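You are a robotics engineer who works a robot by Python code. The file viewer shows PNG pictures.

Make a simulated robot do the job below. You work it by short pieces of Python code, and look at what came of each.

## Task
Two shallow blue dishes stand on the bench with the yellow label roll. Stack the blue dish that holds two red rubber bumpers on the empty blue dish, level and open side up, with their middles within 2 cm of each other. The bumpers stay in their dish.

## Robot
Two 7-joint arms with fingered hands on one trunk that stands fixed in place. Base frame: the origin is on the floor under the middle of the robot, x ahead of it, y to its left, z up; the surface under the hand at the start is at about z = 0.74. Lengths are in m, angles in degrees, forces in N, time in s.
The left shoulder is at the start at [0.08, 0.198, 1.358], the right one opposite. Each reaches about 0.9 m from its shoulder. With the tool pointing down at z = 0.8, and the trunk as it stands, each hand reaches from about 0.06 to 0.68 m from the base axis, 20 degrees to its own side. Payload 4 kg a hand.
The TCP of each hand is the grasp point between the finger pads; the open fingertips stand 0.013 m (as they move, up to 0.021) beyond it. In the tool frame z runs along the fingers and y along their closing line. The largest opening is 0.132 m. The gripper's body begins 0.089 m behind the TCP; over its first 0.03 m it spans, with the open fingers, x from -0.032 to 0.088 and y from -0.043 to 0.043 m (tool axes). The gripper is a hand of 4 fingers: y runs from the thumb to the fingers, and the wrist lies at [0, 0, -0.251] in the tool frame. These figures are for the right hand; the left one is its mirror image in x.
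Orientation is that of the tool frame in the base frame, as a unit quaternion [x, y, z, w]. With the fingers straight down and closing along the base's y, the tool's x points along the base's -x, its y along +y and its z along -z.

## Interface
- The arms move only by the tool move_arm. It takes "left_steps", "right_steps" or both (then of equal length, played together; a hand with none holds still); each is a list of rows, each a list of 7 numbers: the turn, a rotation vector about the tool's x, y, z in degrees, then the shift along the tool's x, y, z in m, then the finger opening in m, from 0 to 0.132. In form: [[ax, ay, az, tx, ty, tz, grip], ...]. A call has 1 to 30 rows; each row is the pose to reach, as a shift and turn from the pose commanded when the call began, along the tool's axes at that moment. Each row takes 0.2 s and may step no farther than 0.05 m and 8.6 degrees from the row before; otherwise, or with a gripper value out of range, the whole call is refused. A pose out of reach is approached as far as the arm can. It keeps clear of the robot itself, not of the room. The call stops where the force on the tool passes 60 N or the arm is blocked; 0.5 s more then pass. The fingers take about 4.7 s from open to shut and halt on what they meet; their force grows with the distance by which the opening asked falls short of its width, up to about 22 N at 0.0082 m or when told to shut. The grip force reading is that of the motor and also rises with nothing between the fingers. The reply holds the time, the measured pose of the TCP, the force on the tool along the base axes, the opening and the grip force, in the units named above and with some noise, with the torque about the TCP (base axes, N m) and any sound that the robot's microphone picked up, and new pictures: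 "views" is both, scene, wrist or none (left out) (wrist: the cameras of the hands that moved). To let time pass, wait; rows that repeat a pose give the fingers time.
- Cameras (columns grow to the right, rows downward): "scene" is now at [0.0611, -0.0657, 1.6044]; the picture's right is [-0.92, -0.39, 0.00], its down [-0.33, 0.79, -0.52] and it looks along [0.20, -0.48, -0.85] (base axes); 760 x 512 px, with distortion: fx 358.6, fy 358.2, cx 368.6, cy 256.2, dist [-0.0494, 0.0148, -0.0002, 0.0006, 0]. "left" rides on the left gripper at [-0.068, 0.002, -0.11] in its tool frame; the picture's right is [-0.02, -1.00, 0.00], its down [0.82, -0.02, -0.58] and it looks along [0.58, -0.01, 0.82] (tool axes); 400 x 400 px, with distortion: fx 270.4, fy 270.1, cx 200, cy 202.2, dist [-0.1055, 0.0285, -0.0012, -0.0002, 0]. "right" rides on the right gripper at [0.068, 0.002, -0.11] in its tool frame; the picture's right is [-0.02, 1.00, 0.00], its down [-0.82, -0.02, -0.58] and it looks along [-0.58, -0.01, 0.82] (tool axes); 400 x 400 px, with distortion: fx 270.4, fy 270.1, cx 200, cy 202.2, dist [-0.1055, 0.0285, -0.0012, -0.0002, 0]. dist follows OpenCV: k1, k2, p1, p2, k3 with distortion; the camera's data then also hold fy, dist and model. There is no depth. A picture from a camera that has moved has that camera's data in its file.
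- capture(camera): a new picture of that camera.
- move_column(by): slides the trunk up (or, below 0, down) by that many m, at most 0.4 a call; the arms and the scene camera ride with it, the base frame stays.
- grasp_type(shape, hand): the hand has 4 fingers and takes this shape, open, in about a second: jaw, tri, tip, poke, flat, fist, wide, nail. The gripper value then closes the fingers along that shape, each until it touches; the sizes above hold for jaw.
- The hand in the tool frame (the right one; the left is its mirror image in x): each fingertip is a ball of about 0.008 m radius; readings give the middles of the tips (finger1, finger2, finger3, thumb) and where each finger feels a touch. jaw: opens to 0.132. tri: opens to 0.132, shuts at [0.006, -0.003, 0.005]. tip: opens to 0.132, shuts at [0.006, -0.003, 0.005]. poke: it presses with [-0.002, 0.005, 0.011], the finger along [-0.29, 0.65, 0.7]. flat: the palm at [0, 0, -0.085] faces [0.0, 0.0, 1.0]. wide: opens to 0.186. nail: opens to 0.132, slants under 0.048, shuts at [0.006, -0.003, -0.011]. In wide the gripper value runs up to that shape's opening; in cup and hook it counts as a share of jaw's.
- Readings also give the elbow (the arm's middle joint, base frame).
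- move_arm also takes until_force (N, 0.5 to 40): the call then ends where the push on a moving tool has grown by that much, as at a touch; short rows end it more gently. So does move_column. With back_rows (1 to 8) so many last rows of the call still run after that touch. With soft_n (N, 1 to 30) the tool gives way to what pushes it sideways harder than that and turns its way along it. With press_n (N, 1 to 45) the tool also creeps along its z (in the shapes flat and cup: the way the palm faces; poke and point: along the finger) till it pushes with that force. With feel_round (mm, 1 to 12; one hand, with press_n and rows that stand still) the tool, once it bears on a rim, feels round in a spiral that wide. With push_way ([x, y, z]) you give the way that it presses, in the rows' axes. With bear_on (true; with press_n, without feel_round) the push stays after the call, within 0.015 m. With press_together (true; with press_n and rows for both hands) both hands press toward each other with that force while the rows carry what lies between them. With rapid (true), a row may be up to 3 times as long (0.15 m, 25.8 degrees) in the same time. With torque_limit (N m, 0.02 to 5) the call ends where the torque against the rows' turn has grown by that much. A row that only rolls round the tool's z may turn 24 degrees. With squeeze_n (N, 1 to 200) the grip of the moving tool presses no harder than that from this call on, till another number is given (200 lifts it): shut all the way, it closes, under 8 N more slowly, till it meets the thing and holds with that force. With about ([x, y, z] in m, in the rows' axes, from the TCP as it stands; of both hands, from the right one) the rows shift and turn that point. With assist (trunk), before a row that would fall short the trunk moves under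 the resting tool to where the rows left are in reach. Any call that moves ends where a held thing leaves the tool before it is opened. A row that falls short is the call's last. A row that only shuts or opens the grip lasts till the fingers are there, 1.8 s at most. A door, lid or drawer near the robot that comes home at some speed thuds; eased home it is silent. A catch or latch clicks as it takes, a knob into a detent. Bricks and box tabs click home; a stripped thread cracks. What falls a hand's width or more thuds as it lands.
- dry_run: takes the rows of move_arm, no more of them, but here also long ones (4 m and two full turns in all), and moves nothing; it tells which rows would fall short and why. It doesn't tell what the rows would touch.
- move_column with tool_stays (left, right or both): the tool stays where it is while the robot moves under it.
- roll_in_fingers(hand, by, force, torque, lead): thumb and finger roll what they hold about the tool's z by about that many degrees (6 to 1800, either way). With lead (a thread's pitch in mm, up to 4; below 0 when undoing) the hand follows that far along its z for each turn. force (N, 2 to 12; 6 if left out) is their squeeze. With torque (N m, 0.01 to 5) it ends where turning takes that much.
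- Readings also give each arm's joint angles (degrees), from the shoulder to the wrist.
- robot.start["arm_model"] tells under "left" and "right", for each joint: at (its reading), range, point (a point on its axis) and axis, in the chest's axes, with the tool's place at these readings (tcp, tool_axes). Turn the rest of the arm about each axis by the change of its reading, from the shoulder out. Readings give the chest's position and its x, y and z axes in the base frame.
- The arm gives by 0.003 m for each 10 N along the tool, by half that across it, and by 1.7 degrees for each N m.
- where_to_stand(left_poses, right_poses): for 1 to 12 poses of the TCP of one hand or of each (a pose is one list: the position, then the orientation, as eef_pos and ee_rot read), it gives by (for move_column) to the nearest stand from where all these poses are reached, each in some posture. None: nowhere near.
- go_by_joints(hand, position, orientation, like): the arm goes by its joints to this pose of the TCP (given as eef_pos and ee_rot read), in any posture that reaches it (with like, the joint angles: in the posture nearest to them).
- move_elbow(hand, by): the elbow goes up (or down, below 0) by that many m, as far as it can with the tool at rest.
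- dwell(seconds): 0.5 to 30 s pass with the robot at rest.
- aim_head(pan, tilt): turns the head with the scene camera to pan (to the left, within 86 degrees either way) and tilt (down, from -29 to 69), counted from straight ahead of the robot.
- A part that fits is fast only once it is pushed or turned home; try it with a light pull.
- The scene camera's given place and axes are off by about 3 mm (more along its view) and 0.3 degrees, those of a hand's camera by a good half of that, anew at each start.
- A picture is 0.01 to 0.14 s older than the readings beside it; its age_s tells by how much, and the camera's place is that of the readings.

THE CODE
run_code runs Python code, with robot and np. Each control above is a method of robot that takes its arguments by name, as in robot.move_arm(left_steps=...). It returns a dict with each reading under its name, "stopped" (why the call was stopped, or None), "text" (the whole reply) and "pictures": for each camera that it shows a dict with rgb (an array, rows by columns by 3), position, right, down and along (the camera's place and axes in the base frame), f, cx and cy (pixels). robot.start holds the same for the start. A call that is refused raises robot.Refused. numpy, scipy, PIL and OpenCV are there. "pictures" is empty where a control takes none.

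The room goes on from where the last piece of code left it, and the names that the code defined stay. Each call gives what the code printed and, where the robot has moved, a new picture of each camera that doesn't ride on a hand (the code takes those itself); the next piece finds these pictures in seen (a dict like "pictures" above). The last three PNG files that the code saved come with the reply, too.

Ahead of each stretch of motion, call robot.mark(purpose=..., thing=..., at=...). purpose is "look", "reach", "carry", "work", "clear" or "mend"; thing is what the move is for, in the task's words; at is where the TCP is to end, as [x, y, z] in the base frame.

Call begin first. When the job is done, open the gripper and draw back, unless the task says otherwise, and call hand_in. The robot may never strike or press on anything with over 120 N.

Request:
begin()

```text
The code runs in /workdir/runs/start0.
time: 0.0
left_eef_pos: [0.6452, -0.0925, 1.052]
left_ee_rot: [-0.001, 1.0, 0.0, -0.001]
left_ft_force: [-0.4, -0.6, 0.2]
left_moment: [0.02, 0.0, 0.0]
left_finger_gap: 0.132
left_finger_force: 0.1
left_shape: jaw
left_fingertips: [[-0.0176, 0.0732, 0.005], [0.0178, 0.0739, 0.0052], [0.0185, -0.0739, 0.0054], [-0.0181, -0.0743, 0.0052]]
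left_joint angles: [-27.2, 69.9, -4.1, 38.6, 132.0, 131.5, -110.8]
left_elbow: [0.3699, 0.0487, 1.2644]
right_eef_pos: [0.3711, -0.4624, 0.9227]
right_ee_rot: [0.001, 1.0, -0.001, 0.0]
right_ft_force: [0.2, 0.1, -0.5]
right_moment: [0.01, 0.0, -0.04]
right_finger_gap: 0.132
right_finger_force: 0.1
right_shape: jaw
right_fingertips: [[0.0176, 0.0745, 0.0044], [-0.0178, 0.0736, 0.0055], [-0.0177, -0.0736, 0.005], [0.0184, -0.0737, 0.005]]
right_joint angles: [42.4, -4.9, 36.0, 86.6, 107.8, 161.8, -24.6]
right_elbow: [0.1577, -0.2674, 1.0653]
trunk travel left (down, up): [-0.768, 0.072]
chest position: [0.0047, -0.002, 1.3575]
chest axes: [[1.0, 0.0004, -0.0027], [-0.0004, 1.0, 0.0016], [0.0027, -0.0016, 1.0]]
head pan, tilt: [-67.0, 58.4]
at 0 s; pictures: scene
```

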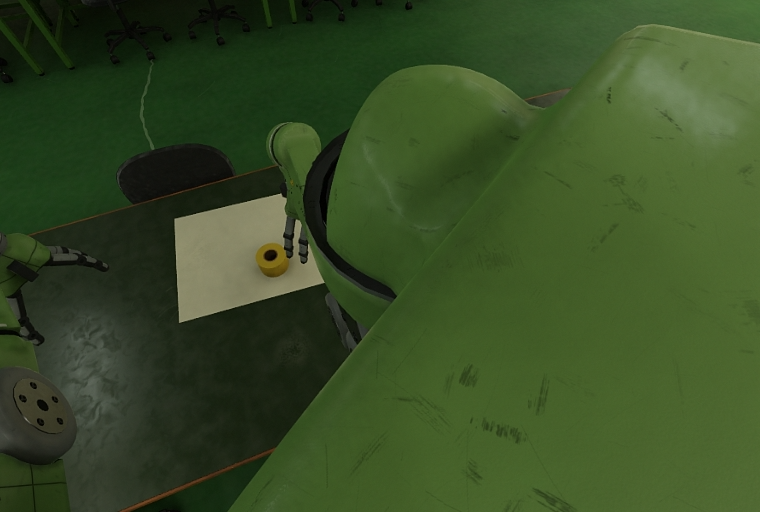

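```python
from PIL import Image
import cv2
print(robot.start.keys())
def sv(p,name,scale=1):
    im=Image.fromarray(np.asarray(p['rgb']).astype(np.uint8))
    if scale!=1: im=im.resize((int(im.width*scale),int(im.height*scale)),Image.LANCZOS)
    im.save(name)
pics={}
for c in ['left','right','scene']:
    r=robot.capture(camera=c)
    p=r['pictures'][c]; pics[c+'0']=p
    print(c,{k:v for k,v in p.items() if k!='rgb'})
    sv(p,c+'0.png',2)
print(robot.start['arm_model'])
```

```text
dict_keys(['stopped', 'text', 'time', 'left_eef_pos', 'left_ee_rot', 'left_ft_force', 'left_moment', 'left_finger_gap', 'left_finger_force', 'left_shape', 'left_fingertips', 'left_joint angles', 'left_elbow', 'right_eef_pos', 'right_ee_rot', 'right_ft_force', 'right_moment', 'right_finger_gap', 'right_finger_force', 'right_shape', 'right_fingertips', 'right_joint angles', 'right_elbow', 'trunk travel left (down, up)', 'chest position', 'chest axes', 'head pan, tilt', 'pictures', 'arm_model'])
left {'position': array([ 0.7114, -0.0899,  1.1627]), 'right': array([ 2.480e-02, -9.997e-01, -6.000e-04]), 'down': array([-0.8154, -0.0206,  0.5784]), 'along': array([-0.5782, -0.0139, -0.8157]), 'f': 270.4, 'cx': 200.0, 'cy': 202.2, 'fy': 270.1, 'dist': array([-0.1055,  0.0285, -0.0012, -0.0002,  0.    ]), 'model': 'radial', 'age_s': 0.037}
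right {'position': array([ 0.3029, -0.4602,  1.0311]), 'right': array([0.0243, 0.9997, 0.0011]), 'down': array([ 0.816 , -0.0205,  0.5776]), 'along': array([ 0.5775, -0.0131, -0.8163]), 'f': 270.4, 'cx': 200.0, 'cy': 202.2, 'fy': 270.1, 'dist': array([-0.1055,  0.0285, -0.0012, -0.0002,  0.    ]), 'model': 'radial', 'age_s': 0.037}
scene {'position': array([ 0.0611, -0.0657,  1.6044]), 'right': array([-0.9207, -0.3903,  0.0018]), 'down': array([-0.3339,  0.7853, -0.5214]), 'along': array([ 0.2021, -0.4807, -0.8533]), 'f': 358.6, 'cx': 368.6, 'cy': 256.2, 'fy': 358.2, 'dist': array([-0.0494,  0.0148, -0.0002,  0.0006,  0.    ]), 'model': 'radial', 'age_s': 0.035}
{'left': {'at': [-27.24, 69.86, -4.07, 38.63, 131.98, 131.54, -110.75], 'range': [[-107.0, 107.0], [-66.0, 124.0], [-26.0, 95.0], [2.0, 147.0], [-164.0, 164.0], [-164.0, 164.0], [-172.0, 172.0]], 'point': [[0.0761, 0.1999, 0.1001], [0.0763, 0.1998, 0.0], [0.2167, 0.1275, -0.0573], [0.3661, 0.0506, -0.0928], [0.4582, 0.0032, -0.1031], [0.6367, -0.0887, -0.0508], [0.637, -0.0889, -0.1208]], 'axis': [[-0.0027, 0.0016, 1.0], [-0.4577, -0.8891, 0.0002], [-0.4577, -0.8891, 0.0002], [-0.4577, -0.8891, 0.0002], [-0.8605, 0.4429, -0.2519], [-0.3094, 0.8108, 0.4969], [-0.0043, 0.0024, 1.0]], 'slides': [False, False, False, False, False, False, False], 'tcp': [0.6378, -0.0893, -0.3022], 'tool_axes': [[-1.0, -0.0006, -0.0043], [-0.0006, 1.0, -0.0024], [0.0043, -0.0024, -1.0]]}, 'right': {'at': [42.39, -4.91, 35.96, 86.58, 107.84, 161.75, -24.59], 'range': [[-107.0, 107.0], [-66.0, 124.0], [-26.0, 95.0], [2.0, 147.0], [-164.0, 164.0], [-164.0, 164.0], [-172.0, 172.0]], 'point': [[0.0761, -0.1951, 0.1007], [0.0763, -0.1953, 0.0007], [0.0662, -0.1859, -0.1667], [0.1533, -0.2653, -0.2916], [0.2295, -0.3348, -0.278], [0.365, -0.4586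, -0.1812], [0.3653, -0.4588, -0.2512]], 'axis': [[0.0027, -0.0016, -1.0], [-0.6741, -0.7386, -0.0006], [-0.6741, -0.7386, -0.0006], [-0.6741, -0.7386, -0.0006], [0.6531, -0.5965, 0.4664], [0.7898, -0.3613, -0.4957], [0.0046, -0.0025, -1.0]], 'slides': [False, False, False, False, False, False, False], 'tcp': [0.3661, -0.4592, -0.4325], 'tool_axes': [[-1.0, -0.0003, -0.0046], [-0.0003, 1.0, -0.0025], [0.0046, -0.0025, -1.0]]}}
at 0 s; pictures: left0.png, right0.png, scene0.png
```

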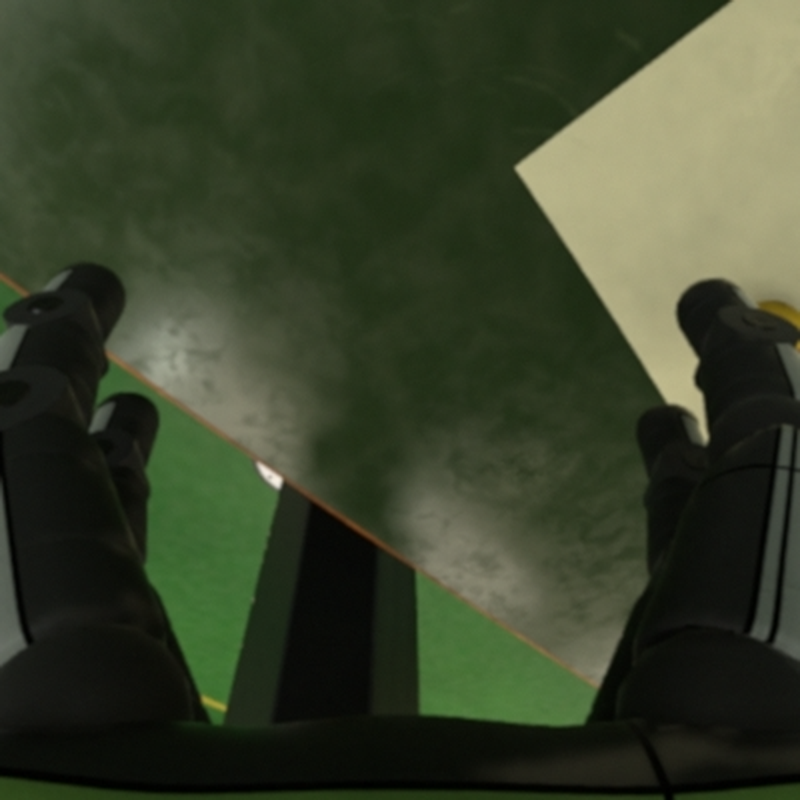

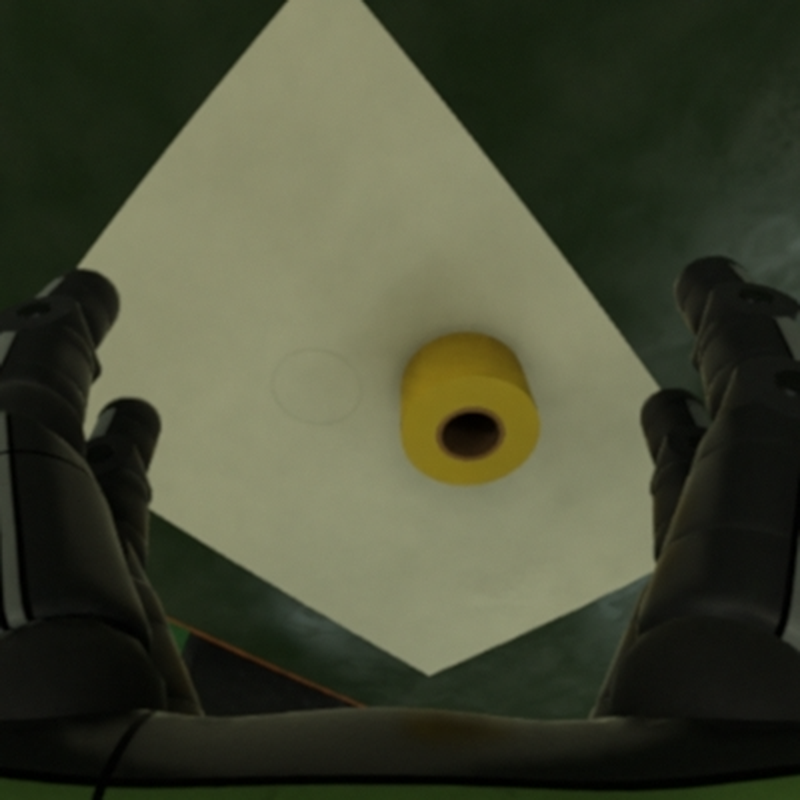

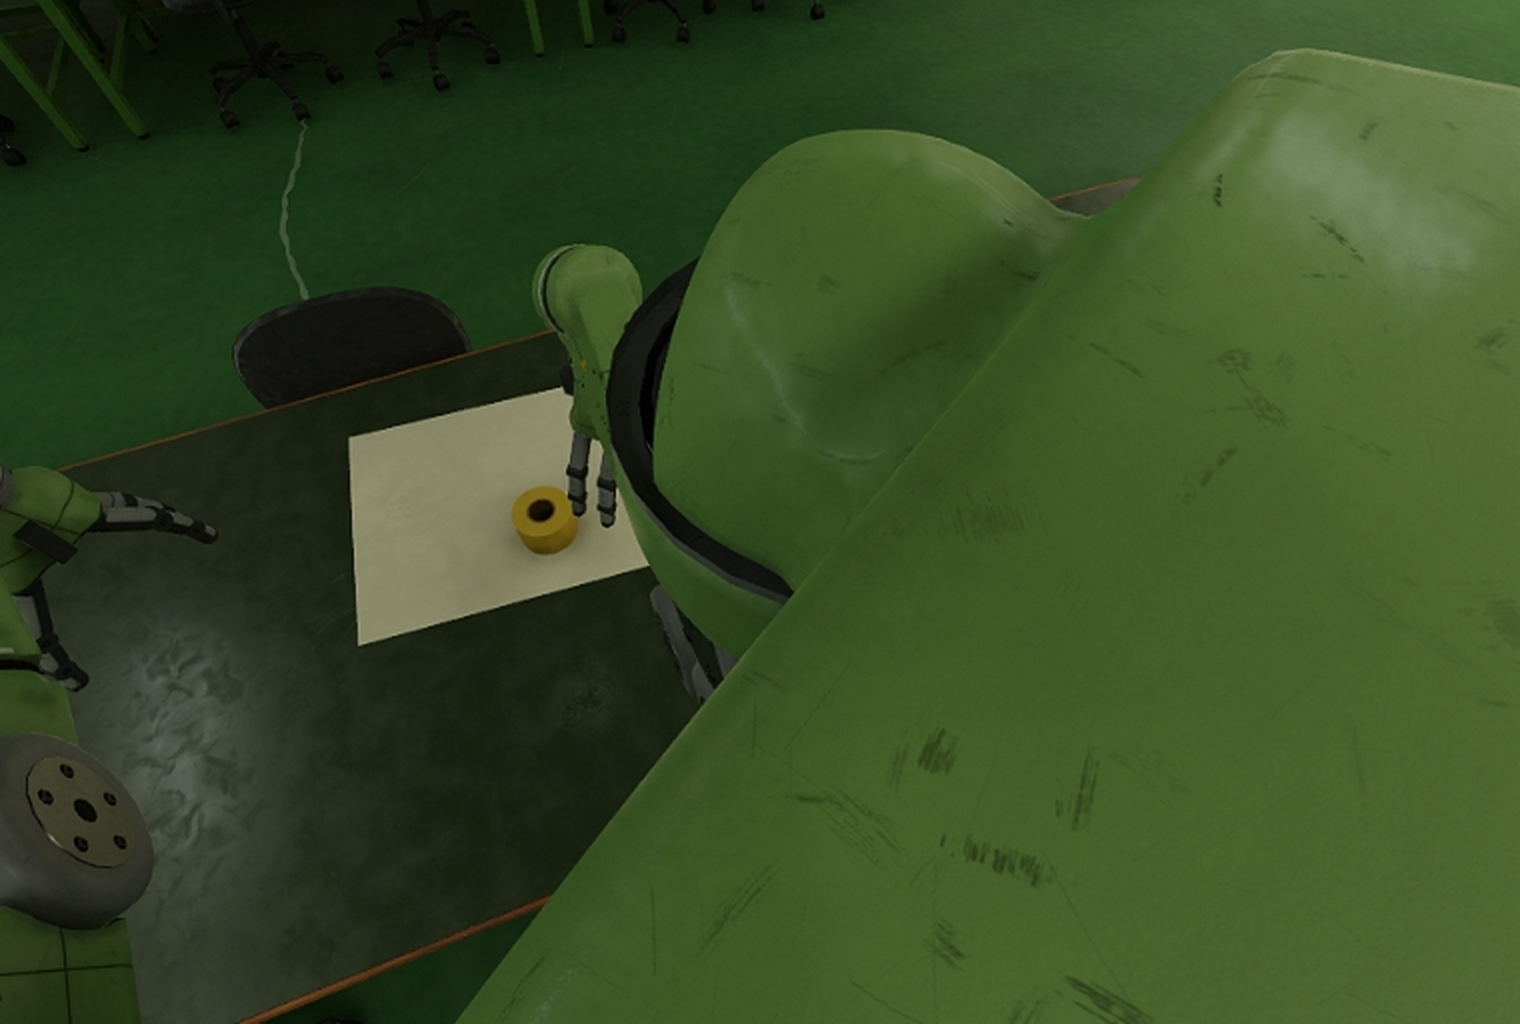

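```python
from scipy.spatial.transform import Rotation as R
def ray(p,u,v):
    K=np.array([[p['f'],0,p['cx']],[0,p['fy'],p['cy']],[0,0,1]])
    x,y=cv2.undistortPointsIter(np.array([[[u,v]]],float),K,np.asarray(p['dist'],float),None,None,(3,100,1e-9))[0,0]
    d=x*p['right']+y*p['down']+p['along']
    return d/np.linalg.norm(d)
def onz(p,u,v,z):
    d=ray(p,u,v); return p['position']+d*(z-p['position'][2])/d[2]
def proj(p,P):
    P=np.atleast_2d(P)-p['position']
    X=np.stack([P@p['right'],P@p['down'],P@p['along']],1)
    K=np.array([[p['f'],0,p['cx']],[0,p['fy'],p['cy']],[0,0,1]])
    return cv2.projectPoints(X,np.zeros(3),np.zeros(3),K,np.asarray(p['dist'],float))[0][:,0]
def tri(obs):
    A=np.zeros((3,3));b=np.zeros(3)
    for p,u,v in obs:
        d=ray(p,u,v);M=np.eye(3)-np.outer(d,d);A+=M;b+=M@p['position']
    X=np.linalg.solve(A,b)
    return X,[np.linalg.norm(np.cross(X-p['position'],ray(p,u,v))) for p,u,v in obs]
np.set_printoptions(precision=4,suppress=True)
s=pics['scene0']
for n,(u,v) in dict(far1=(60,470),far2=(555,332),far3=(1055,200),far4=(1140,178),near1=(245,1020),near2=(550,898),pap1=(349,437),pap2=(359,645),pap3=(647,567),roll=(548,530)).items():
    print(n,onz(s,u/2,v/2,0.74))
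print(tri([(s,359/2,645/2),(pics['left0'],515/2,167/2)]))
print(tri([(s,349/2,437/2),(pics['right0'],430/2,675/2)]))
print(tri([(s,541/2,510/2),(pics['right0'],470/2,434/2)]))
for u,v in [(0,0),(400,0),(200,0),(0,200),(400,200)]: print(onz(pics['right0'],u,v,0.74), onz(pics['left0'],u,v,0.74))
```

```text
far1 [ 1.2413 -0.2196  0.74  ]
far2 [ 0.6866 -0.7603  0.74  ]
far3 [-0.0287 -1.4634  0.74  ]
far4 [-0.1781 -1.6119  0.74  ]
near1 [0.489  0.1964 0.74  ]
near2 [ 0.2613 -0.0255  0.74  ]
pap1 [ 0.866  -0.4446  0.74  ]
pap2 [ 0.6352 -0.1783  0.74  ]
pap3 [ 0.3442 -0.4253  0.74  ]
roll [ 0.4977 -0.4227  0.74  ]
(array([ 0.6315, -0.1769,  0.7453]), [np.float64(0.0006978798537977162), np.float64(0.0006978798537977184)])
(array([ 0.8632, -0.4425,  0.7416]), [np.float64(0.0014370462636078168), np.float64(0.001437046263607781)])
(array([ 0.4964, -0.4249,  0.7897]), [np.float64(0.0008151965431908725), np.float64(0.0008151965431911271)])
[ 0.278  -0.6422  0.74  ] [0.7341 0.1768 0.74  ]
[ 0.2868 -0.2761  0.74  ] [ 0.7474 -0.3547  0.74  ]
[ 0.2876 -0.4595  0.74  ] [ 0.7332 -0.0892  0.74  ]
[ 0.4985 -0.7415  0.74  ] [0.4066 0.3058 0.74  ]
[ 0.5124 -0.1872  0.74  ] [ 0.4269 -0.4997  0.74  ]
at 0 s; pictures: none, as the robot has not moved
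```

```python
from scipy.spatial.transform import Slerp
Rdown=R.from_quat([0,1,0,0])
def yawR(deg): return R.from_euler('z',deg,degrees=True)*Rdown
state={'r':robot.start}
def cur():
    r=state['r']; return np.array(r['right_eef_pos']),R.from_quat(r['right_ee_rot'])
def torows(poses,p0=None,R0=None):
    if p0 is None: p0,R0=cur()
    return [[*map(float,(R0.inv()*Rr).as_rotvec(degrees=True)),*map(float,R0.inv().apply(np.asarray(p)-p0)),float(g)] for p,Rr,g in poses]
def line(p1,R1,g,n=None,p0=None,R0=None,g0=None,vs=0.035,vr=7.5):
    if p0 is None: p0,R0=cur()
    p1=np.asarray(p1,float)
    ang=np.degrees((R0.inv()*R1).magnitude()); d=np.linalg.norm(p1-p0)
    if n is None: n=max(2,int(np.ceil(1.3*max(d/vs,ang/vr))))
    t=np.arange(1,n+1)/n; s=0.5*t+0.5*(3*t*t-2*t**3)
    sl=Slerp([0,1],R.concatenate([R0,R1]))
    if g0 is None: g0=g
    return [(p0+(p1-p0)*a,sl(min(a,1)),g0+(g-g0)*b) for a,b in zip(s,t)]
def show(r):
    state['r']=r
    print('stopped',r['stopped'])
    print('\n'.join(l for l in r['text'].split('\n') if not l.startswith('left_') and not l.startswith('chest ax')))
for u,v in [(275,449),(350,355),(325,290),(300,220),(280,165)]: print(onz(s,u,v,0.742))
for p1,yw in [([0.26,-0.45,0.98],-100),([0.24,-0.43,0.98],-95),([0.27,-0.45,1.0],-110)]:
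    rows=torows(line(p1,yawR(yw),0.132))
    print(len(rows),robot.dry_run(right_steps=rows)['text'])
```

```text
[ 0.2609 -0.0256  0.742 ]
[ 0.1973 -0.2756  0.742 ]
[ 0.3311 -0.4086  0.742 ]
[ 0.5053 -0.5884  0.742 ]
[ 0.6797 -0.766   0.742 ]
18 every row is in reach
right fingertips at the last pose, as now bent (base frame): [[0.335, -0.444, 0.976], [0.329, -0.48, 0.976], [0.183, -0.454, 0.976], [0.189, -0.419, 0.976]]
17 every row is in reach
right fingertips at the last pose, as now bent (base frame): [[0.314, -0.418, 0.976], [0.311, -0.454, 0.976], [0.164, -0.441, 0.976], [0.167, -0.405, 0.976]]
20 every row is in reach
right fingertips at the last pose, as now bent (base frame): [[0.345, -0.457, 0.996], [0.332, -0.491, 0.995], [0.193, -0.441, 0.996], [0.205, -0.407, 0.996]]
at 0 s; pictures: scene
```

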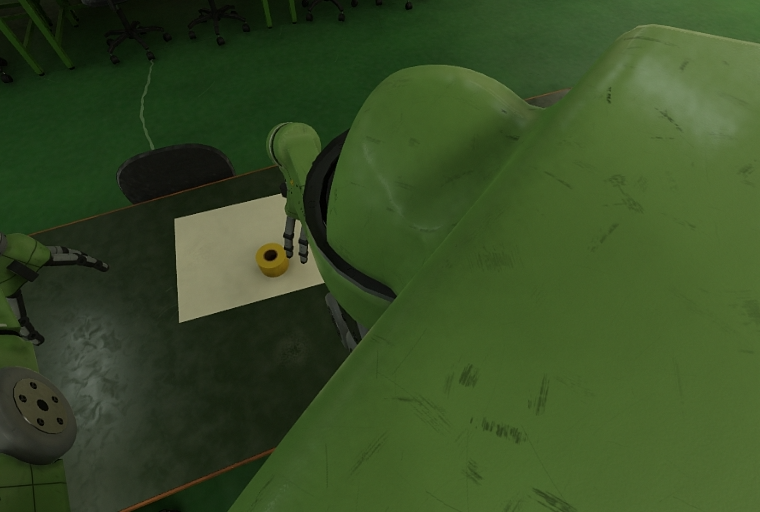

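```python
tgt=[0.25,-0.44,0.98]
robot.mark(purpose="look",thing="blue dishes",at=tgt)
r=robot.move_arm(right_steps=torows(line(tgt,yawR(-95),0.132,n=15)),views='wrist')
show(r)
pics['r1']=r['pictures']['right']; sv(pics['r1'],'r1.png',2)
```

```text
stopped None
time: 4.1
right_eef_pos: [0.2495, -0.4392, 0.9813]
right_ee_rot: [0.737, 0.676, -0.001, 0.0]
right_ft_force: [0.3, 0.6, -0.4]
right_moment: [-0.03, 0.0, 0.02]
right_finger_gap: 0.132
right_finger_force: 0.1
right_shape: jaw
right_fingertips: [[0.0176, 0.0745, 0.0044], [-0.0178, 0.0736, 0.0055], [-0.0177, -0.0736, 0.005], [0.0184, -0.0737, 0.005]]
right_joint angles: [55.3, -48.0, 83.5, 80.3, 113.1, 155.9, 62.7]
right_elbow: [0.0812, -0.197, 1.1301]
right joints allow a turn about the tool's z of: [110.0, -30.0]
trunk travel left (down, up): [-0.768, 0.072]
chest position: [0.0027, -0.0019, 1.3606]
head pan, tilt: [-67.0, 58.4]
at 4 s; pictures: scene, r1.png
```

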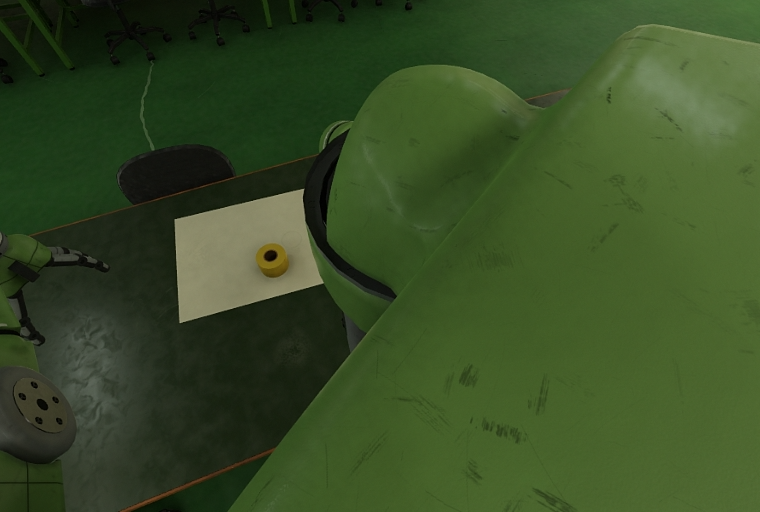

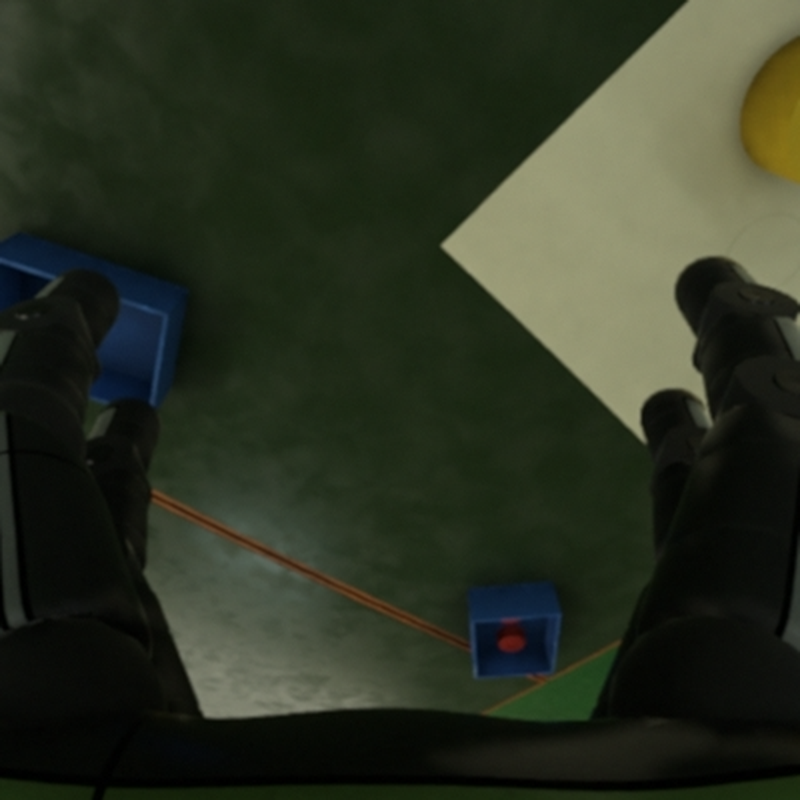

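```python
def avg(cam='right',n=8):
    ps=[robot.capture(camera=cam)['pictures'][cam] for _ in range(n)]
    p=dict(ps[-1]); p['rgb']=np.mean([q['rgb'].astype(float) for q in ps],0)
    for k in ['position','right','down','along']: p[k]=np.mean([q[k] for q in ps],0)
    return p
def crop(p,box,name,scale=8,gain=1.6,grid=10):
    x0,y0,x1,y1=box
    a=np.clip((np.asarray(p['rgb'],float)[y0:y1,x0:x1]/255*gain),0,1)**0.85*255
    a=cv2.resize(a.astype(np.float32),None,fx=scale,fy=scale,interpolation=cv2.INTER_CUBIC)
    a=np.ascontiguousarray(np.clip(a,0,255).astype(np.uint8))
    if grid:
        for x in range((x0//grid+1)*grid,x1,grid):
            X=int((x-x0+0.5)*scale); cv2.line(a,(X,0),(X,8),(255,255,255),1); cv2.putText(a,str(x),(X-12,20),0,0.4,(255,255,255),1)
        for y in range((y0//grid+1)*grid,y1,grid):
            Y=int((y-y0+0.5)*scale); cv2.line(a,(0,Y),(8,Y),(255,255,255),1); cv2.putText(a,str(y),(10,Y+4),0,0.4,(255,255,255),1)
    Image.fromarray(a).save(name); return a
p=pics['r1']=avg()
print({k:v for k,v in p.items() if k!='rgb'})
crop(p,(215,275,305,355),'c1.png',10); crop(p,(0,100,110,220),'c2.png',8)
```

```text
{'position': array([ 0.2573, -0.3707,  1.0891]), 'right': array([ 0.9938, -0.1111, -0.0019]), 'down': array([-0.0897, -0.8116,  0.5772]), 'along': array([-0.0657, -0.5735, -0.8165]), 'f': 270.4, 'cx': 200.0, 'cy': 202.2, 'fy': 270.1, 'dist': array([-0.1055,  0.0285, -0.0012, -0.0002,  0.    ]), 'model': 'radial', 'age_s': 0.041}
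at 4 s; pictures: c1.png, c2.png
```

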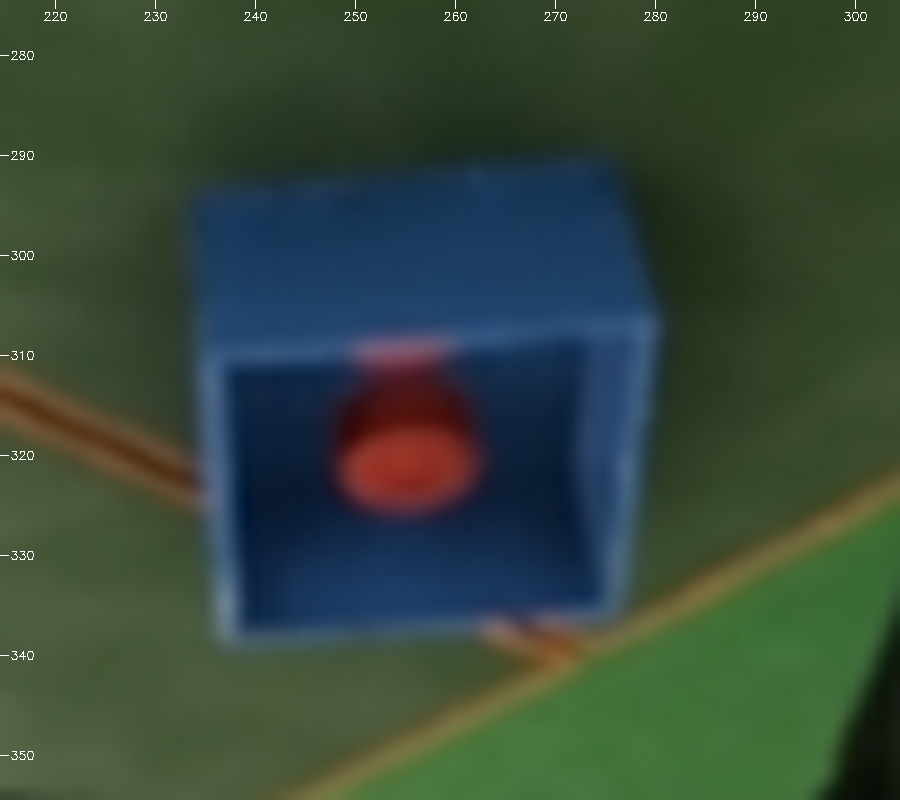

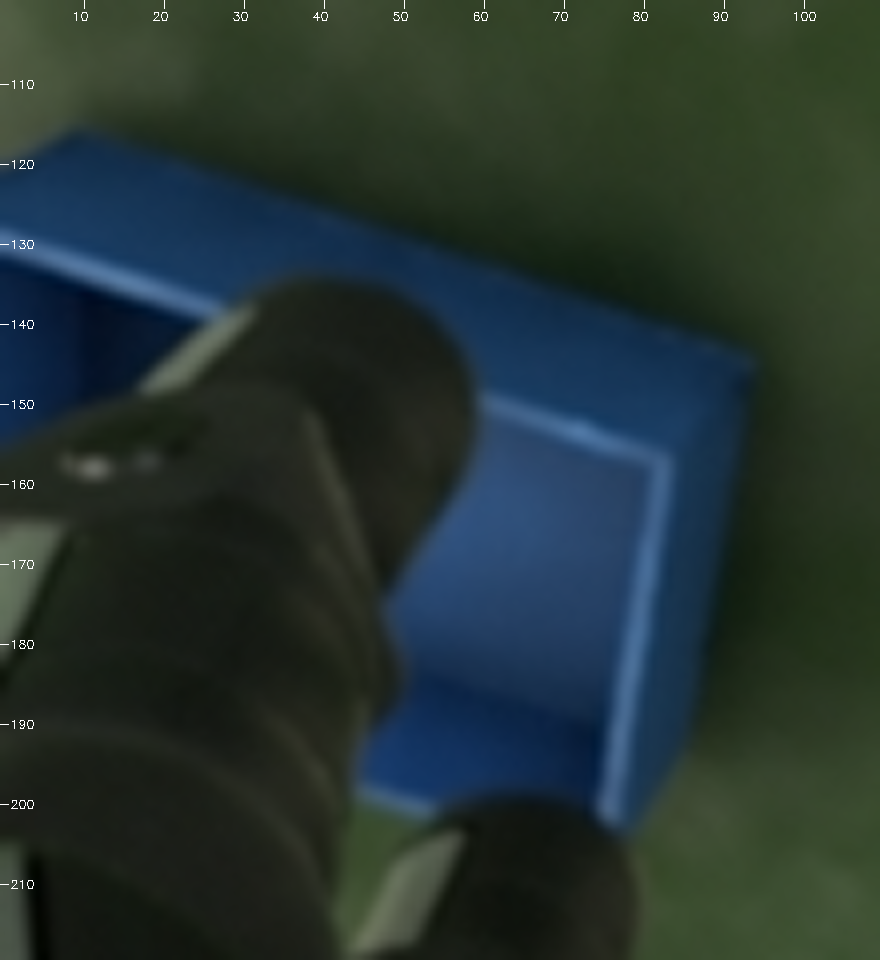

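```python
zt=0.742
print('A bottom',onz(p,233.3,293.5,zt),onz(p,275.5,290,zt))
for h in [0.03,0.035,0.04,0.045]:
    print(h,'A top',[onz(p,u,v,zt+h)[:2] for u,v in [(234.6,309.3),(280.3,305.8),(276.7,336.5),(236.7,339.2)]])
print('B bottom',onz(p,9,115.3,zt),onz(p,94,144.3,zt),onz(p,86,193,zt))
for h in [0.03,0.035,0.04,0.045]:
    print(h,'B top',[onz(p,u,v,zt+h)[:2] for u,v in [(83.5,156.3),(77,205),(0,128.3),(45,199.8)]])
print(onz(p,305,322,zt),onz(p,272,340,zt),onz(p,77,247,zt))
```

```text
A bottom [ 0.2729 -0.8565  0.742 ] [ 0.3615 -0.8561  0.742 ]
0.03 A top [array([ 0.2724, -0.8688]), array([ 0.3658, -0.8692]), array([ 0.3673, -0.9963]), array([ 0.2736, -0.9951])]
0.035 A top [array([ 0.2721, -0.861 ]), array([ 0.3641, -0.8613]), array([ 0.3656, -0.9864]), array([ 0.2733, -0.9852])]
0.04 A top [array([ 0.2719, -0.8531]), array([ 0.3624, -0.8535]), array([ 0.3639, -0.9766]), array([ 0.2731, -0.9754])]
0.045 A top [array([ 0.2716, -0.8453]), array([ 0.3607, -0.8456]), array([ 0.3621, -0.9667]), array([ 0.2728, -0.9655])]
B bottom [-0.0102 -0.4441  0.742 ] [ 0.0938 -0.5003  0.742 ] [ 0.054  -0.5775  0.742 ]
0.03 B top [array([ 0.0884, -0.5036]), array([ 0.0502, -0.5786]), array([-0.0076, -0.4517]), array([ 0.0045, -0.5642])]
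0.035 B top [array([ 0.0911, -0.5015]), array([ 0.0535, -0.5753]), array([-0.0034, -0.4504]), array([ 0.0085, -0.5611])]
0.04 B top [array([ 0.0937, -0.4994]), array([ 0.0568, -0.5721]), array([ 0.0007, -0.4492]), array([ 0.0124, -0.5581])]
0.045 B top [array([ 0.0964, -0.4973]), array([ 0.06  , -0.5688]), array([ 0.0049, -0.4479]), array([ 0.0164, -0.555 ])]
[ 0.4422 -0.9956  0.742 ] [ 0.3667 -1.0722  0.742 ] [-0.0061 -0.69    0.742 ]
at 4 s; pictures: none, as the robot has not moved
```

```python
def handR(yaw,tilt): return R.from_euler('z',yaw,degrees=True)*R.from_euler('y',-tilt,degrees=True)*Rdown
print(handR(-90,35).as_matrix())
def pose(p,Rr): return [*map(float,p),*map(float,Rr.as_quat())]
for tilt in [25,30,35,40]:
    for y in [-0.89,-0.905,-0.918]:
        r=robot.where_to_stand(right_poses=[pose([0.318,y,0.768],handR(-90,tilt))])
        print(tilt,y,r['text'])
for yaw in [-28.4,-50,-70,-90,-118.4]:
    d=np.array([np.cos(np.radians(yaw)),np.sin(np.radians(yaw)),0])
    P=np.array([0.022,-0.511,0.808])-0.015*d
    print(yaw,robot.where_to_stand(right_poses=[pose(P,handR(yaw,35))])['text'],'|',robot.where_to_stand(right_poses=[pose(P,handR(yaw,35)),pose(P+[0,0,0.05],handR(yaw,35)),pose([0.318,-0.9,0.768],handR(-90,35))])['text'])
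```

```text
[[-0.      1.      0.    ]
 [ 0.8192  0.     -0.5736]
 [-0.5736 -0.     -0.8192]]
25 -0.89 by: None
25 -0.905 by: None
25 -0.918 by: None
30 -0.89 by: -0.4
30 -0.905 by: None
30 -0.918 by: None
35 -0.89 by: -0.4
35 -0.905 by: -0.4
35 -0.918 by: None
40 -0.89 by: -0.4
40 -0.905 by: -0.4
40 -0.918 by: -0.4
-28.4 by: None | by: None
-50 by: None | by: None
-70 by: None | by: None
-90 by: None | by: None
-118.4 by: 0.0 | by: None
at 4 s; pictures: scene
```

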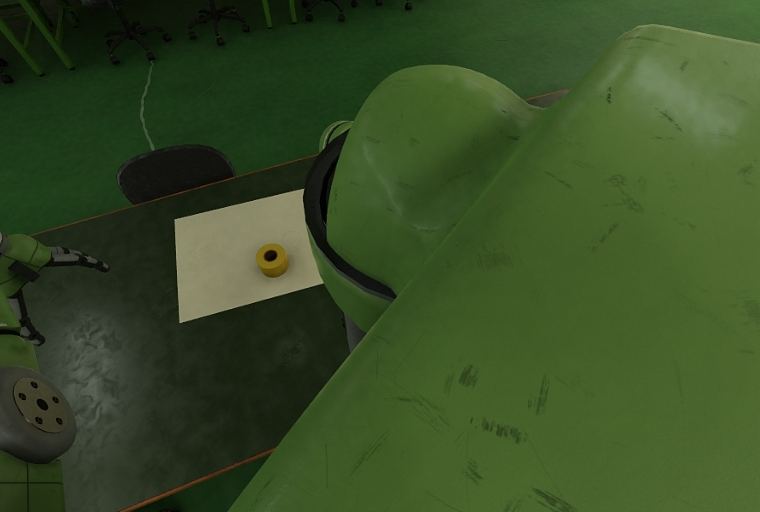

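```python
from scipy.optimize import least_squares
AM=robot.start['arm_model']['right']
q0=np.array(AM['at']);PT=np.array(AM['point']);AX=np.array(AM['axis']);AX/=np.linalg.norm(AX,axis=1)[:,None]
lo,hi=np.array(AM['range']).T
def fk(q):
    Rm=np.eye(3);t=np.zeros(3);pts=[]
    for i in range(7):
        pts.append(Rm@PT[i]+t)
        Ri=R.from_rotvec(AX[i]*np.radians(q[i]-q0[i])).as_matrix()
        t=t+Rm@(PT[i]-Ri@PT[i]);Rm=Rm@Ri
    return Rm@np.array(AM['tcp'])+t,Rm@np.array(AM['tool_axes']).T,np.array(pts)
r=state['r'];C=np.array(r['chest position']);CA=np.array(r['chest axes']).T
qn=np.array(r['right_joint angles'])
t,Rm,pts=fk(qn);print(C+CA@t,r['right_eef_pos'],C+pts@CA.T)
def ik(P,Rr,dz,qi):
    Cc=C+[0,0,dz];Pt=CA.T@(np.asarray(P)-Cc);Rt=CA.T@Rr.as_matrix()
    def f(q):
        t,Rm,_=fk(q)
        return np.r_[(t-Pt)*1000,R.from_matrix(Rt.T@Rm).as_rotvec(degrees=True)*3,(q-qi)*0.003]
    s_=least_squares(f,np.clip(qi,lo+2.1,hi-2.1),bounds=(lo+2,hi-2),max_nfev=80)
    return s_.x,np.linalg.norm(s_.fun[:6]),Cc+fk(s_.x)[2]@CA.T
qi=np.array([65,50,10,30,110,100,60.])
for tilt in [30,35,40,45]:
  for y in [-0.895,-0.91]:
    for dz in [-0.2,-0.25,-0.3,-0.35]:
        q,e,pts=ik([0.318,y,0.766],handR(-90,tilt),dz,qi)
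        print(tilt,y,dz,q.round(0),round(e,1),pts[3].round(3))
for yaw in [-28.4,-70,-90,-105,-118.4,-135]:
  for dz in [0,-0.1,-0.2]:
    d=np.array([np.cos(np.radians(yaw)),np.sin(np.radians(yaw)),0])
    P=np.array([0.022,-0.511,0.808])-0.015*d
    q,e,pts=ik(P,handR(yaw,35),dz,qn)
    print(yaw,dz,q.round(0),round(e,1),pts[3].round(3))
```

```text
[ 0.2458 -0.4379  0.9818] [0.2495, -0.4392, 0.9813] [[ 0.079  -0.1971  1.4609]
 [ 0.079  -0.1972  1.3609]
 [ 0.008  -0.0946  1.2484]
 [ 0.0803 -0.1989  1.1327]
 [ 0.1393 -0.284   1.1427]
 [ 0.2456 -0.4376  1.2331]
 [ 0.2456 -0.4377  1.1631]]
30 -0.895 -0.2 [ 67.  67.  -6.  24. 148.  68.  99.] 0.0 [ 0.202 -0.492  1.047]
30 -0.895 -0.25 [ 67.  60.   3.  32. 145.  81.  91.] 0.0 [ 0.2   -0.486  0.987]
30 -0.895 -0.3 [ 67.  60.   8.  35. 142.  90.  86.] 0.0 [ 0.2   -0.488  0.948]
30 -0.895 -0.35 [ 67.  62.  11.  36. 139.  97.  82.] 0.0 [ 0.202 -0.492  0.919]
30 -0.91 -0.2 [ 68.  74. -12.  19. 150.  60. 101.] 7.8 [ 0.201 -0.5    1.067]
30 -0.91 -0.25 [ 68.  76.  -9.  21. 148.  70.  97.] 0.0 [ 0.204 -0.504  1.036]
30 -0.91 -0.3 [ 68.  69.   1.  28. 144.  83.  89.] 0.0 [ 0.202 -0.5    0.977]
30 -0.91 -0.35 [ 68.  70.   5.  30. 142.  91.  85.] 0.0 [ 0.203 -0.502  0.944]
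35 -0.895 -0.2 [ 67.  55.   2.  34. 145.  70.  98.] 0.0 [ 0.197 -0.47   1.002]
35 -0.895 -0.25 [ 67.  52.   8.  40. 143.  80.  92.] 0.0 [ 0.196 -0.469  0.956]
35 -0.895 -0.3 [ 67.  53.  12.  42. 140.  89.  87.] 0.0 [ 0.198 -0.473  0.919]
35 -0.895 -0.35 [ 67.  55.  15.  43. 138.  96.  83.] 0.0 [ 0.201 -0.479  0.889]
35 -0.91 -0.2 [ 67.  67.  -7.  24. 147.  61. 103.] 0.0 [ 0.202 -0.49   1.042]
35 -0.91 -0.25 [ 67.  59.   3.  33. 145.  75.  95.] 0.0 [ 0.199 -0.483  0.979]
35 -0.91 -0.3 [ 67.  58.   8.  37. 142.  84.  89.] 0.0 [ 0.2   -0.484  0.939]
35 -0.91 -0.35 [ 67.  60.  11.  38. 140.  91.  85.] 0.0 [ 0.202 -0.489  0.907]
40 -0.895 -0.2 [ 66.  48.   5.  40. 143.  67. 100.] 0.0 [ 0.193 -0.453  0.976]
40 -0.895 -0.25 [ 66.  46.  10.  45. 142.  77.  94.] 0.0 [ 0.193 -0.454  0.932]
40 -0.895 -0.3 [ 66.  47.  14.  48. 139.  85.  89.] 0.0 [ 0.196 -0.459  0.895]
40 -0.895 -0.35 [ 66.  49.  17.  49. 137.  93.  85.] 0.0 [ 0.199 -0.466  0.865]
40 -0.91 -0.2 [ 67.  55.   1.  33. 145.  62. 103.] 0.0 [ 0.197 -0.469  0.999]
40 -0.91 -0.25 [ 67.  52.   7.  40. 143.  73.  96.] 0.0 [ 0.196 -0.467  0.95 ]
40 -0.91 -0.3 [ 67.  52.  11.  43. 141.  81.  91.] 0.0 [ 0.197 -0.47   0.911]
40 -0.91 -0.35 [ 67.  53.  14.  44. 139.  89.  86.] 0.0 [ 0.2   -0.476  0.88 ]
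45 -0.895 -0.2 [ 65.  43.   6.  45. 141.  63. 104.] 0.0 [ 0.19  -0.438  0.956]
45 -0.895 -0.25 [ 65.  42.  11.  50. 140.  73.  97.] 0.0 [ 0.19  -0.44   0.912]
45 -0.895 -0.3 [ 65.  42.  15.  53. 138.  81.  92.] 0.0 [ 0.193 -0.445  0.875]
45 -0.895 -0.35 [ 65.  44.  18.  54. 136.  88.  87.] 0.0 [ 0.197 -0.453  0.843]
45 -0.91 -0.2 [ 66.  49.   3.  39. 142.  59. 106.] 0.0 [ 0.193 -0.453  0.975]
45 -0.91 -0.25 [ 66.  46.   9.  45. 141.  69.  99.] 0.0 [ 0.193 -0.452  0.927]
45 -0.91 -0.3 [ 66.  46.  12.  48. 140.  78.  93.] 0.0 [ 0.195 -0.456  0.889]
45 -0.91 -0.35 [ 66.  48.  16.  50. 138.  85.  89.] 0.0 [ 0.198 -0.463  0.857]
-28.4 0 [105. -14.   4. 111. 156. 112. -20.] 77.3 [ 0.087 -0.167  1.026]
-28.4 -0.1 [105. -10.   7. 124. 137. 144. -36.] 77.2 [ 0.081 -0.192  0.926]
-28.4 -0.2 [105. -40.  69.  96. 128. 155. -44.] 77.2 [ 0.078 -0.203  0.903]
-70 0 [105. -18. -12. 127. 162.  86.  32.] 42.3 [ 0.106 -0.097  1.037]
-70 -0.1 [105. -33.  12. 131. 159.  97.  29.] 37.6 [ 0.109 -0.085  0.949]
-70 -0.2 [105. -23.  13. 145. 141. 132.  14.] 37.6 [ 0.095 -0.139  0.835]
-90 0 [101. -24. -12. 127. 162.  69.  62.] 17.4 [ 0.104 -0.063  1.05 ]
-90 -0.1 [105. -44.  23. 126. 162.  85.  51.] 8.6 [ 0.115 -0.062  0.969]
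-90 -0.2 [105. -44.  35. 134. 150. 111.  42.] 8.6 [ 0.107 -0.095  0.868]
-105 0 [ 96. -57.  47.  91. 158.  54.  88.] 0.0 [ 0.093 -0.063  1.097]
-105 -0.1 [ 96. -62.  51. 109. 153.  74.  80.] 0.0 [ 0.094 -0.052  1.01 ]
-105 -0.2 [ 96. -60.  55. 123. 144.  99.  68.] 0.0 [ 0.092 -0.071  0.907]
-118.4 0 [ 84. -54.  46.  90. 139.  64. 116.] 0.0 [ 0.066 -0.075  1.091]
-118.4 -0.1 [ 84. -59.  51. 107. 136.  83. 103.] 0.0 [ 0.065 -0.066  1.004]
-118.4 -0.2 [ 84. -58.  56. 120. 127. 107.  86.] 0.0 [ 0.067 -0.086  0.903]
-135 0 [ 75. -48.  47.  86. 124.  81. 135.] 0.0 [ 0.055 -0.109  1.079]
-135 -0.1 [ 75. -53.  53. 101. 119. 100. 119.] 0.0 [ 0.053 -0.103  0.992]
-135 -0.2 [ 75. -53.  61. 111. 108. 122.  99.] 0.0 [ 0.059 -0.124  0.899]
at 4 s; pictures: none, as the robot has not moved
```

```python
for dz in [0,-0.1,-0.17,-0.24]:
  q=np.array([84,-54,46,90,139,64,116.])
  for yaw in [-118.4,-150,-180,-208.4]:
    d=np.array([np.cos(np.radians(yaw)),np.sin(np.radians(yaw)),0])
    P=np.array([0.022,-0.511,0.808])-0.015*d
    q,e,pts=ik(P,handR(yaw,35),dz,q)
    print(yaw,dz,q.round(0),round(e,1),pts[3].round(3))
print(robot.where_to_stand(right_poses=[pose(P,handR(-208.4,35))])['text'])
for tg,tl in [([0.318,-0.78,1.11],18),([0.318,-0.80,1.10],20),([0.318,-0.82,1.10],22)]:
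    rows=torows(line(tg,handR(-90,tl),0.132))
    print(len(rows),robot.dry_run(right_steps=rows)['text'])
# final grasp pose as it would be relative to the trunk
for dz in [0.22,0.25,0.28]:
  for y in [-0.9,-0.915]:
    ps=line([0.318,-0.80,1.10],handR(-90,20),0.132,n=12)
    ps+=line([0.318,y,0.766+dz],handR(-90,35),0.132,n=8,p0=ps[-1][0],R0=ps[-1][1])
    print(dz,y,robot.dry_run(right_steps=torows(ps))['text'])
```

```text
-118.4 0 [ 84. -54.  46.  90. 139.  64. 116.] 0.0 [ 0.066 -0.075  1.091]
-150 0 [ 71. -41.  48.  79. 116.  96. 144.] 0.0 [ 0.062 -0.146  1.072]
-180 0 [ 72. -25.  48.  63. 106. 120. 156.] 0.0 [ 0.088 -0.223  1.068]
-208.4 0 [ 78. -10.  45.  50. 101. 136. 166.] 0.0 [ 0.099 -0.293  1.079]
-118.4 -0.1 [ 84. -64.  58. 102. 137.  80. 105.] 0.0 [ 0.065 -0.066  1.016]
-150 -0.1 [ 71. -51.  63.  87. 109. 112. 129.] 0.0 [ 0.06  -0.141  0.999]
-180 -0.1 [ 72. -36.  69.  66.  93. 137. 138.] 0.0 [ 0.086 -0.219  1.003]
-208.4 -0.1 [ 78. -21.  72.  44.  84. 156. 145.] 0.0 [ 0.098 -0.286  1.025]
-118.4 -0.17 [ 84. -64.  61. 113. 132.  96.  94.] 0.0 [ 0.066 -0.073  0.947]
-150 -0.17 [ 71. -53.  70.  93. 101. 125. 115.] 0.0 [ 0.063 -0.149  0.94 ]
-180 -0.17 [ 72. -41.  82.  66.  81. 151. 123.] 0.0 [ 0.088 -0.223  0.961]
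-208.4 -0.17 [ 78. -28.  93.  33.  77. 162. 138.] 6.4 [ 0.098 -0.283  1.004]
-118.4 -0.24 [ 84. -64.  68. 118. 124. 112.  82.] 0.0 [ 0.068 -0.095  0.882]
-150 -0.24 [ 71. -57.  83.  94.  91. 138. 101.] 0.0 [ 0.068 -0.164  0.894]
-180 -0.24 [ 72. -46.  93.  67.  68. 162. 107.] 9.0 [ 0.088 -0.223  0.916]
-208.4 -0.24 [ 77. -37.  93.  55.  72. 162. 130.] 46.7 [ 0.092 -0.252  0.922]
by: -0.1
14 every row is in reach
right fingertips at the last pose, as now bent (base frame): [[0.392, -0.765, 1.098], [0.392, -0.799, 1.109], [0.244, -0.799, 1.109], [0.244, -0.765, 1.098]]
15 every row is in reach
right fingertips at the last pose, as now bent (base frame): [[0.392, -0.785, 1.088], [0.392, -0.819, 1.1], [0.244, -0.819, 1.099], [0.244, -0.785, 1.087]]
16 every row is in reach
right fingertips at the last pose, as now bent (base frame): [[0.392, -0.805, 1.087], [0.392, -0.839, 1.1], [0.244, -0.839, 1.1], [0.244, -0.806, 1.087]]
0.22 -0.9 every row is in reach
right fingertips at the last pose, as now bent (base frame): [[0.392, -0.888, 0.97], [0.392, -0.918, 0.99], [0.244, -0.918, 0.99], [0.244, -0.888, 0.969]]
0.22 -0.915 every row is in reach
right fingertips at the last pose, as now bent (base frame): [[0.392, -0.903, 0.97], [0.392, -0.933, 0.99], [0.244, -0.933, 0.99], [0.244, -0.903, 0.969]]
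0.25 -0.9 every row is in reach
right fingertips at the last pose, as now bent (base frame): [[0.392, -0.888, 1.0], [0.392, -0.918, 1.02], [0.244, -0.918, 1.02], [0.244, -0.888, 0.999]]
0.25 -0.915 every row is in reach
right fingertips at the last pose, as now bent (base frame): [[0.392, -0.903, 1.0], [0.392, -0.933, 1.02], [0.244, -0.933, 1.02], [0.244, -0.903, 0.999]]
0.28 -0.9 every row is in reach
right fingertips at the last pose, as now bent (base frame): [[0.392, -0.888, 1.03], [0.392, -0.918, 1.05], [0.244, -0.918, 1.05], [0.244, -0.888, 1.029]]
0.28 -0.915 every row is in reach
right fingertips at the last pose, as now bent (base frame): [[0.392, -0.903, 1.03], [0.392, -0.933, 1.05], [0.244, -0.933, 1.05], [0.244, -0.903, 1.029]]
at 4 s; pictures: scene
```

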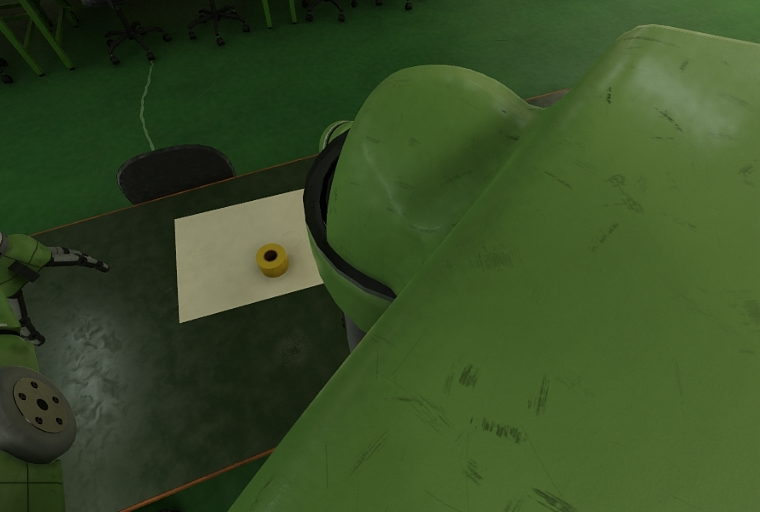

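```python
tgt=[0.318,-0.80,1.08]
robot.mark(purpose="reach",thing="blue dish that holds two red rubber bumpers",at=tgt)
r=robot.move_arm(right_steps=torows(line(tgt,handR(-90,20),0.132,n=13)),views='wrist')
show(r)
pics['r2']=avg(); sv(pics['r2'],'r2.png',2)
```

```text
stopped None
time: 7.2
right_eef_pos: [0.3167, -0.8001, 1.078]
right_ee_rot: [0.696, 0.698, -0.121, 0.118]
right_ft_force: [-0.7, -0.1, -0.5]
right_moment: [0.03, -0.01, -0.02]
right_finger_gap: 0.132
right_finger_force: 0.0
right_shape: jaw
right_fingertips: [[0.0176, 0.0745, 0.0044], [-0.0178, 0.0736, 0.0055], [-0.0177, -0.0736, 0.005], [0.0184, -0.0737, 0.005]]
right_joint angles: [65.6, 37.4, 39.4, 37.9, 131.6, 119.2, 71.6]
right_elbow: [0.1913, -0.4481, 1.2233]
right joints allow a turn about the tool's z of: [100.0, -250.0]
trunk travel left (down, up): [-0.77, 0.07]
chest position: [0.0046, -0.0031, 1.3602]
head pan, tilt: [-67.0, 58.4]
at 7 s; pictures: scene, r2.png
```

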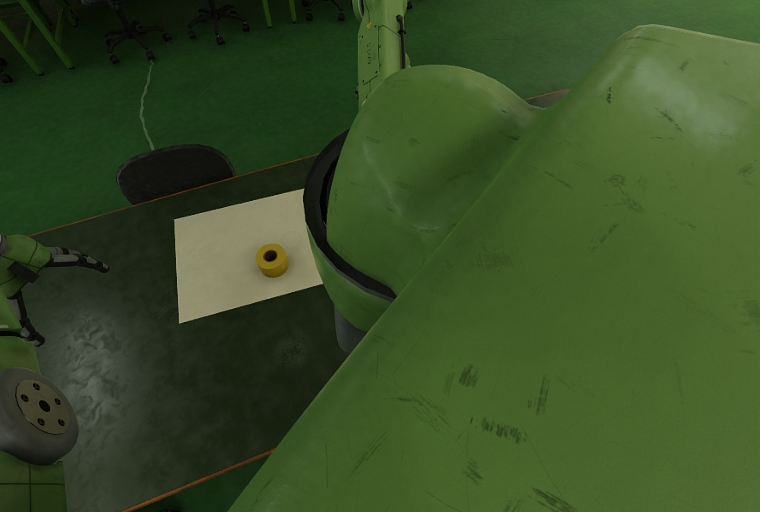

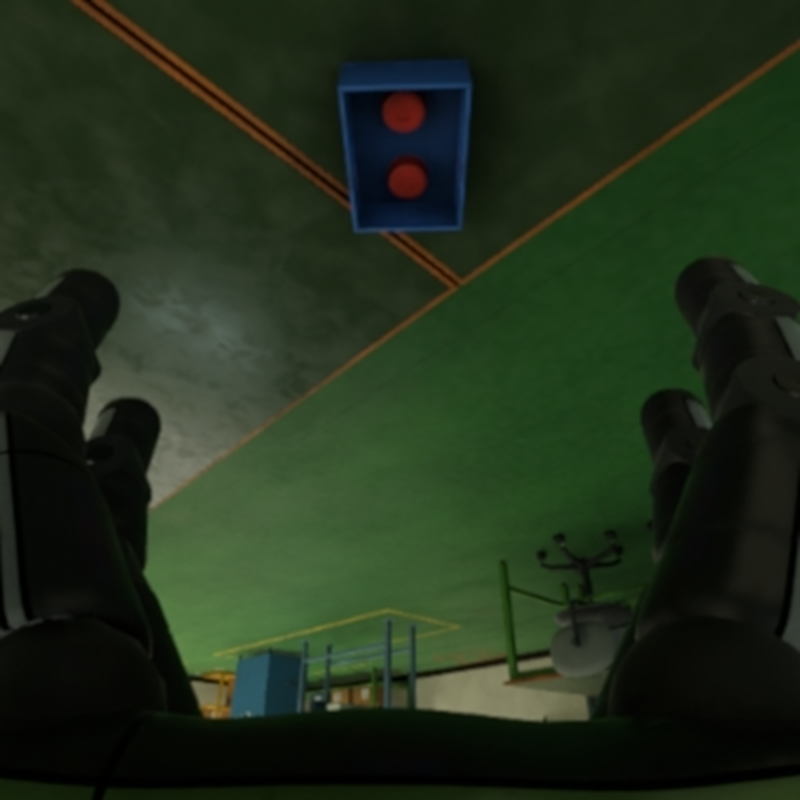

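```python
crop(pics['r2'],(155,20,250,125),'c1.png',9);print({k:v for k,v in pics['r2'].items() if k!='rgb'})
```

```text
{'position': array([ 0.3186, -0.699 ,  1.1579]), 'right': array([ 0.9997, -0.0221,  0.005 ]), 'down': array([-0.0169, -0.5778,  0.816 ]), 'along': array([-0.0151, -0.8159, -0.5781]), 'f': 270.4, 'cx': 200.0, 'cy': 202.2, 'fy': 270.1, 'dist': array([-0.1055,  0.0285, -0.0012, -0.0002,  0.    ]), 'model': 'radial', 'age_s': 0.037}
at 7 s; pictures: c1.png
```

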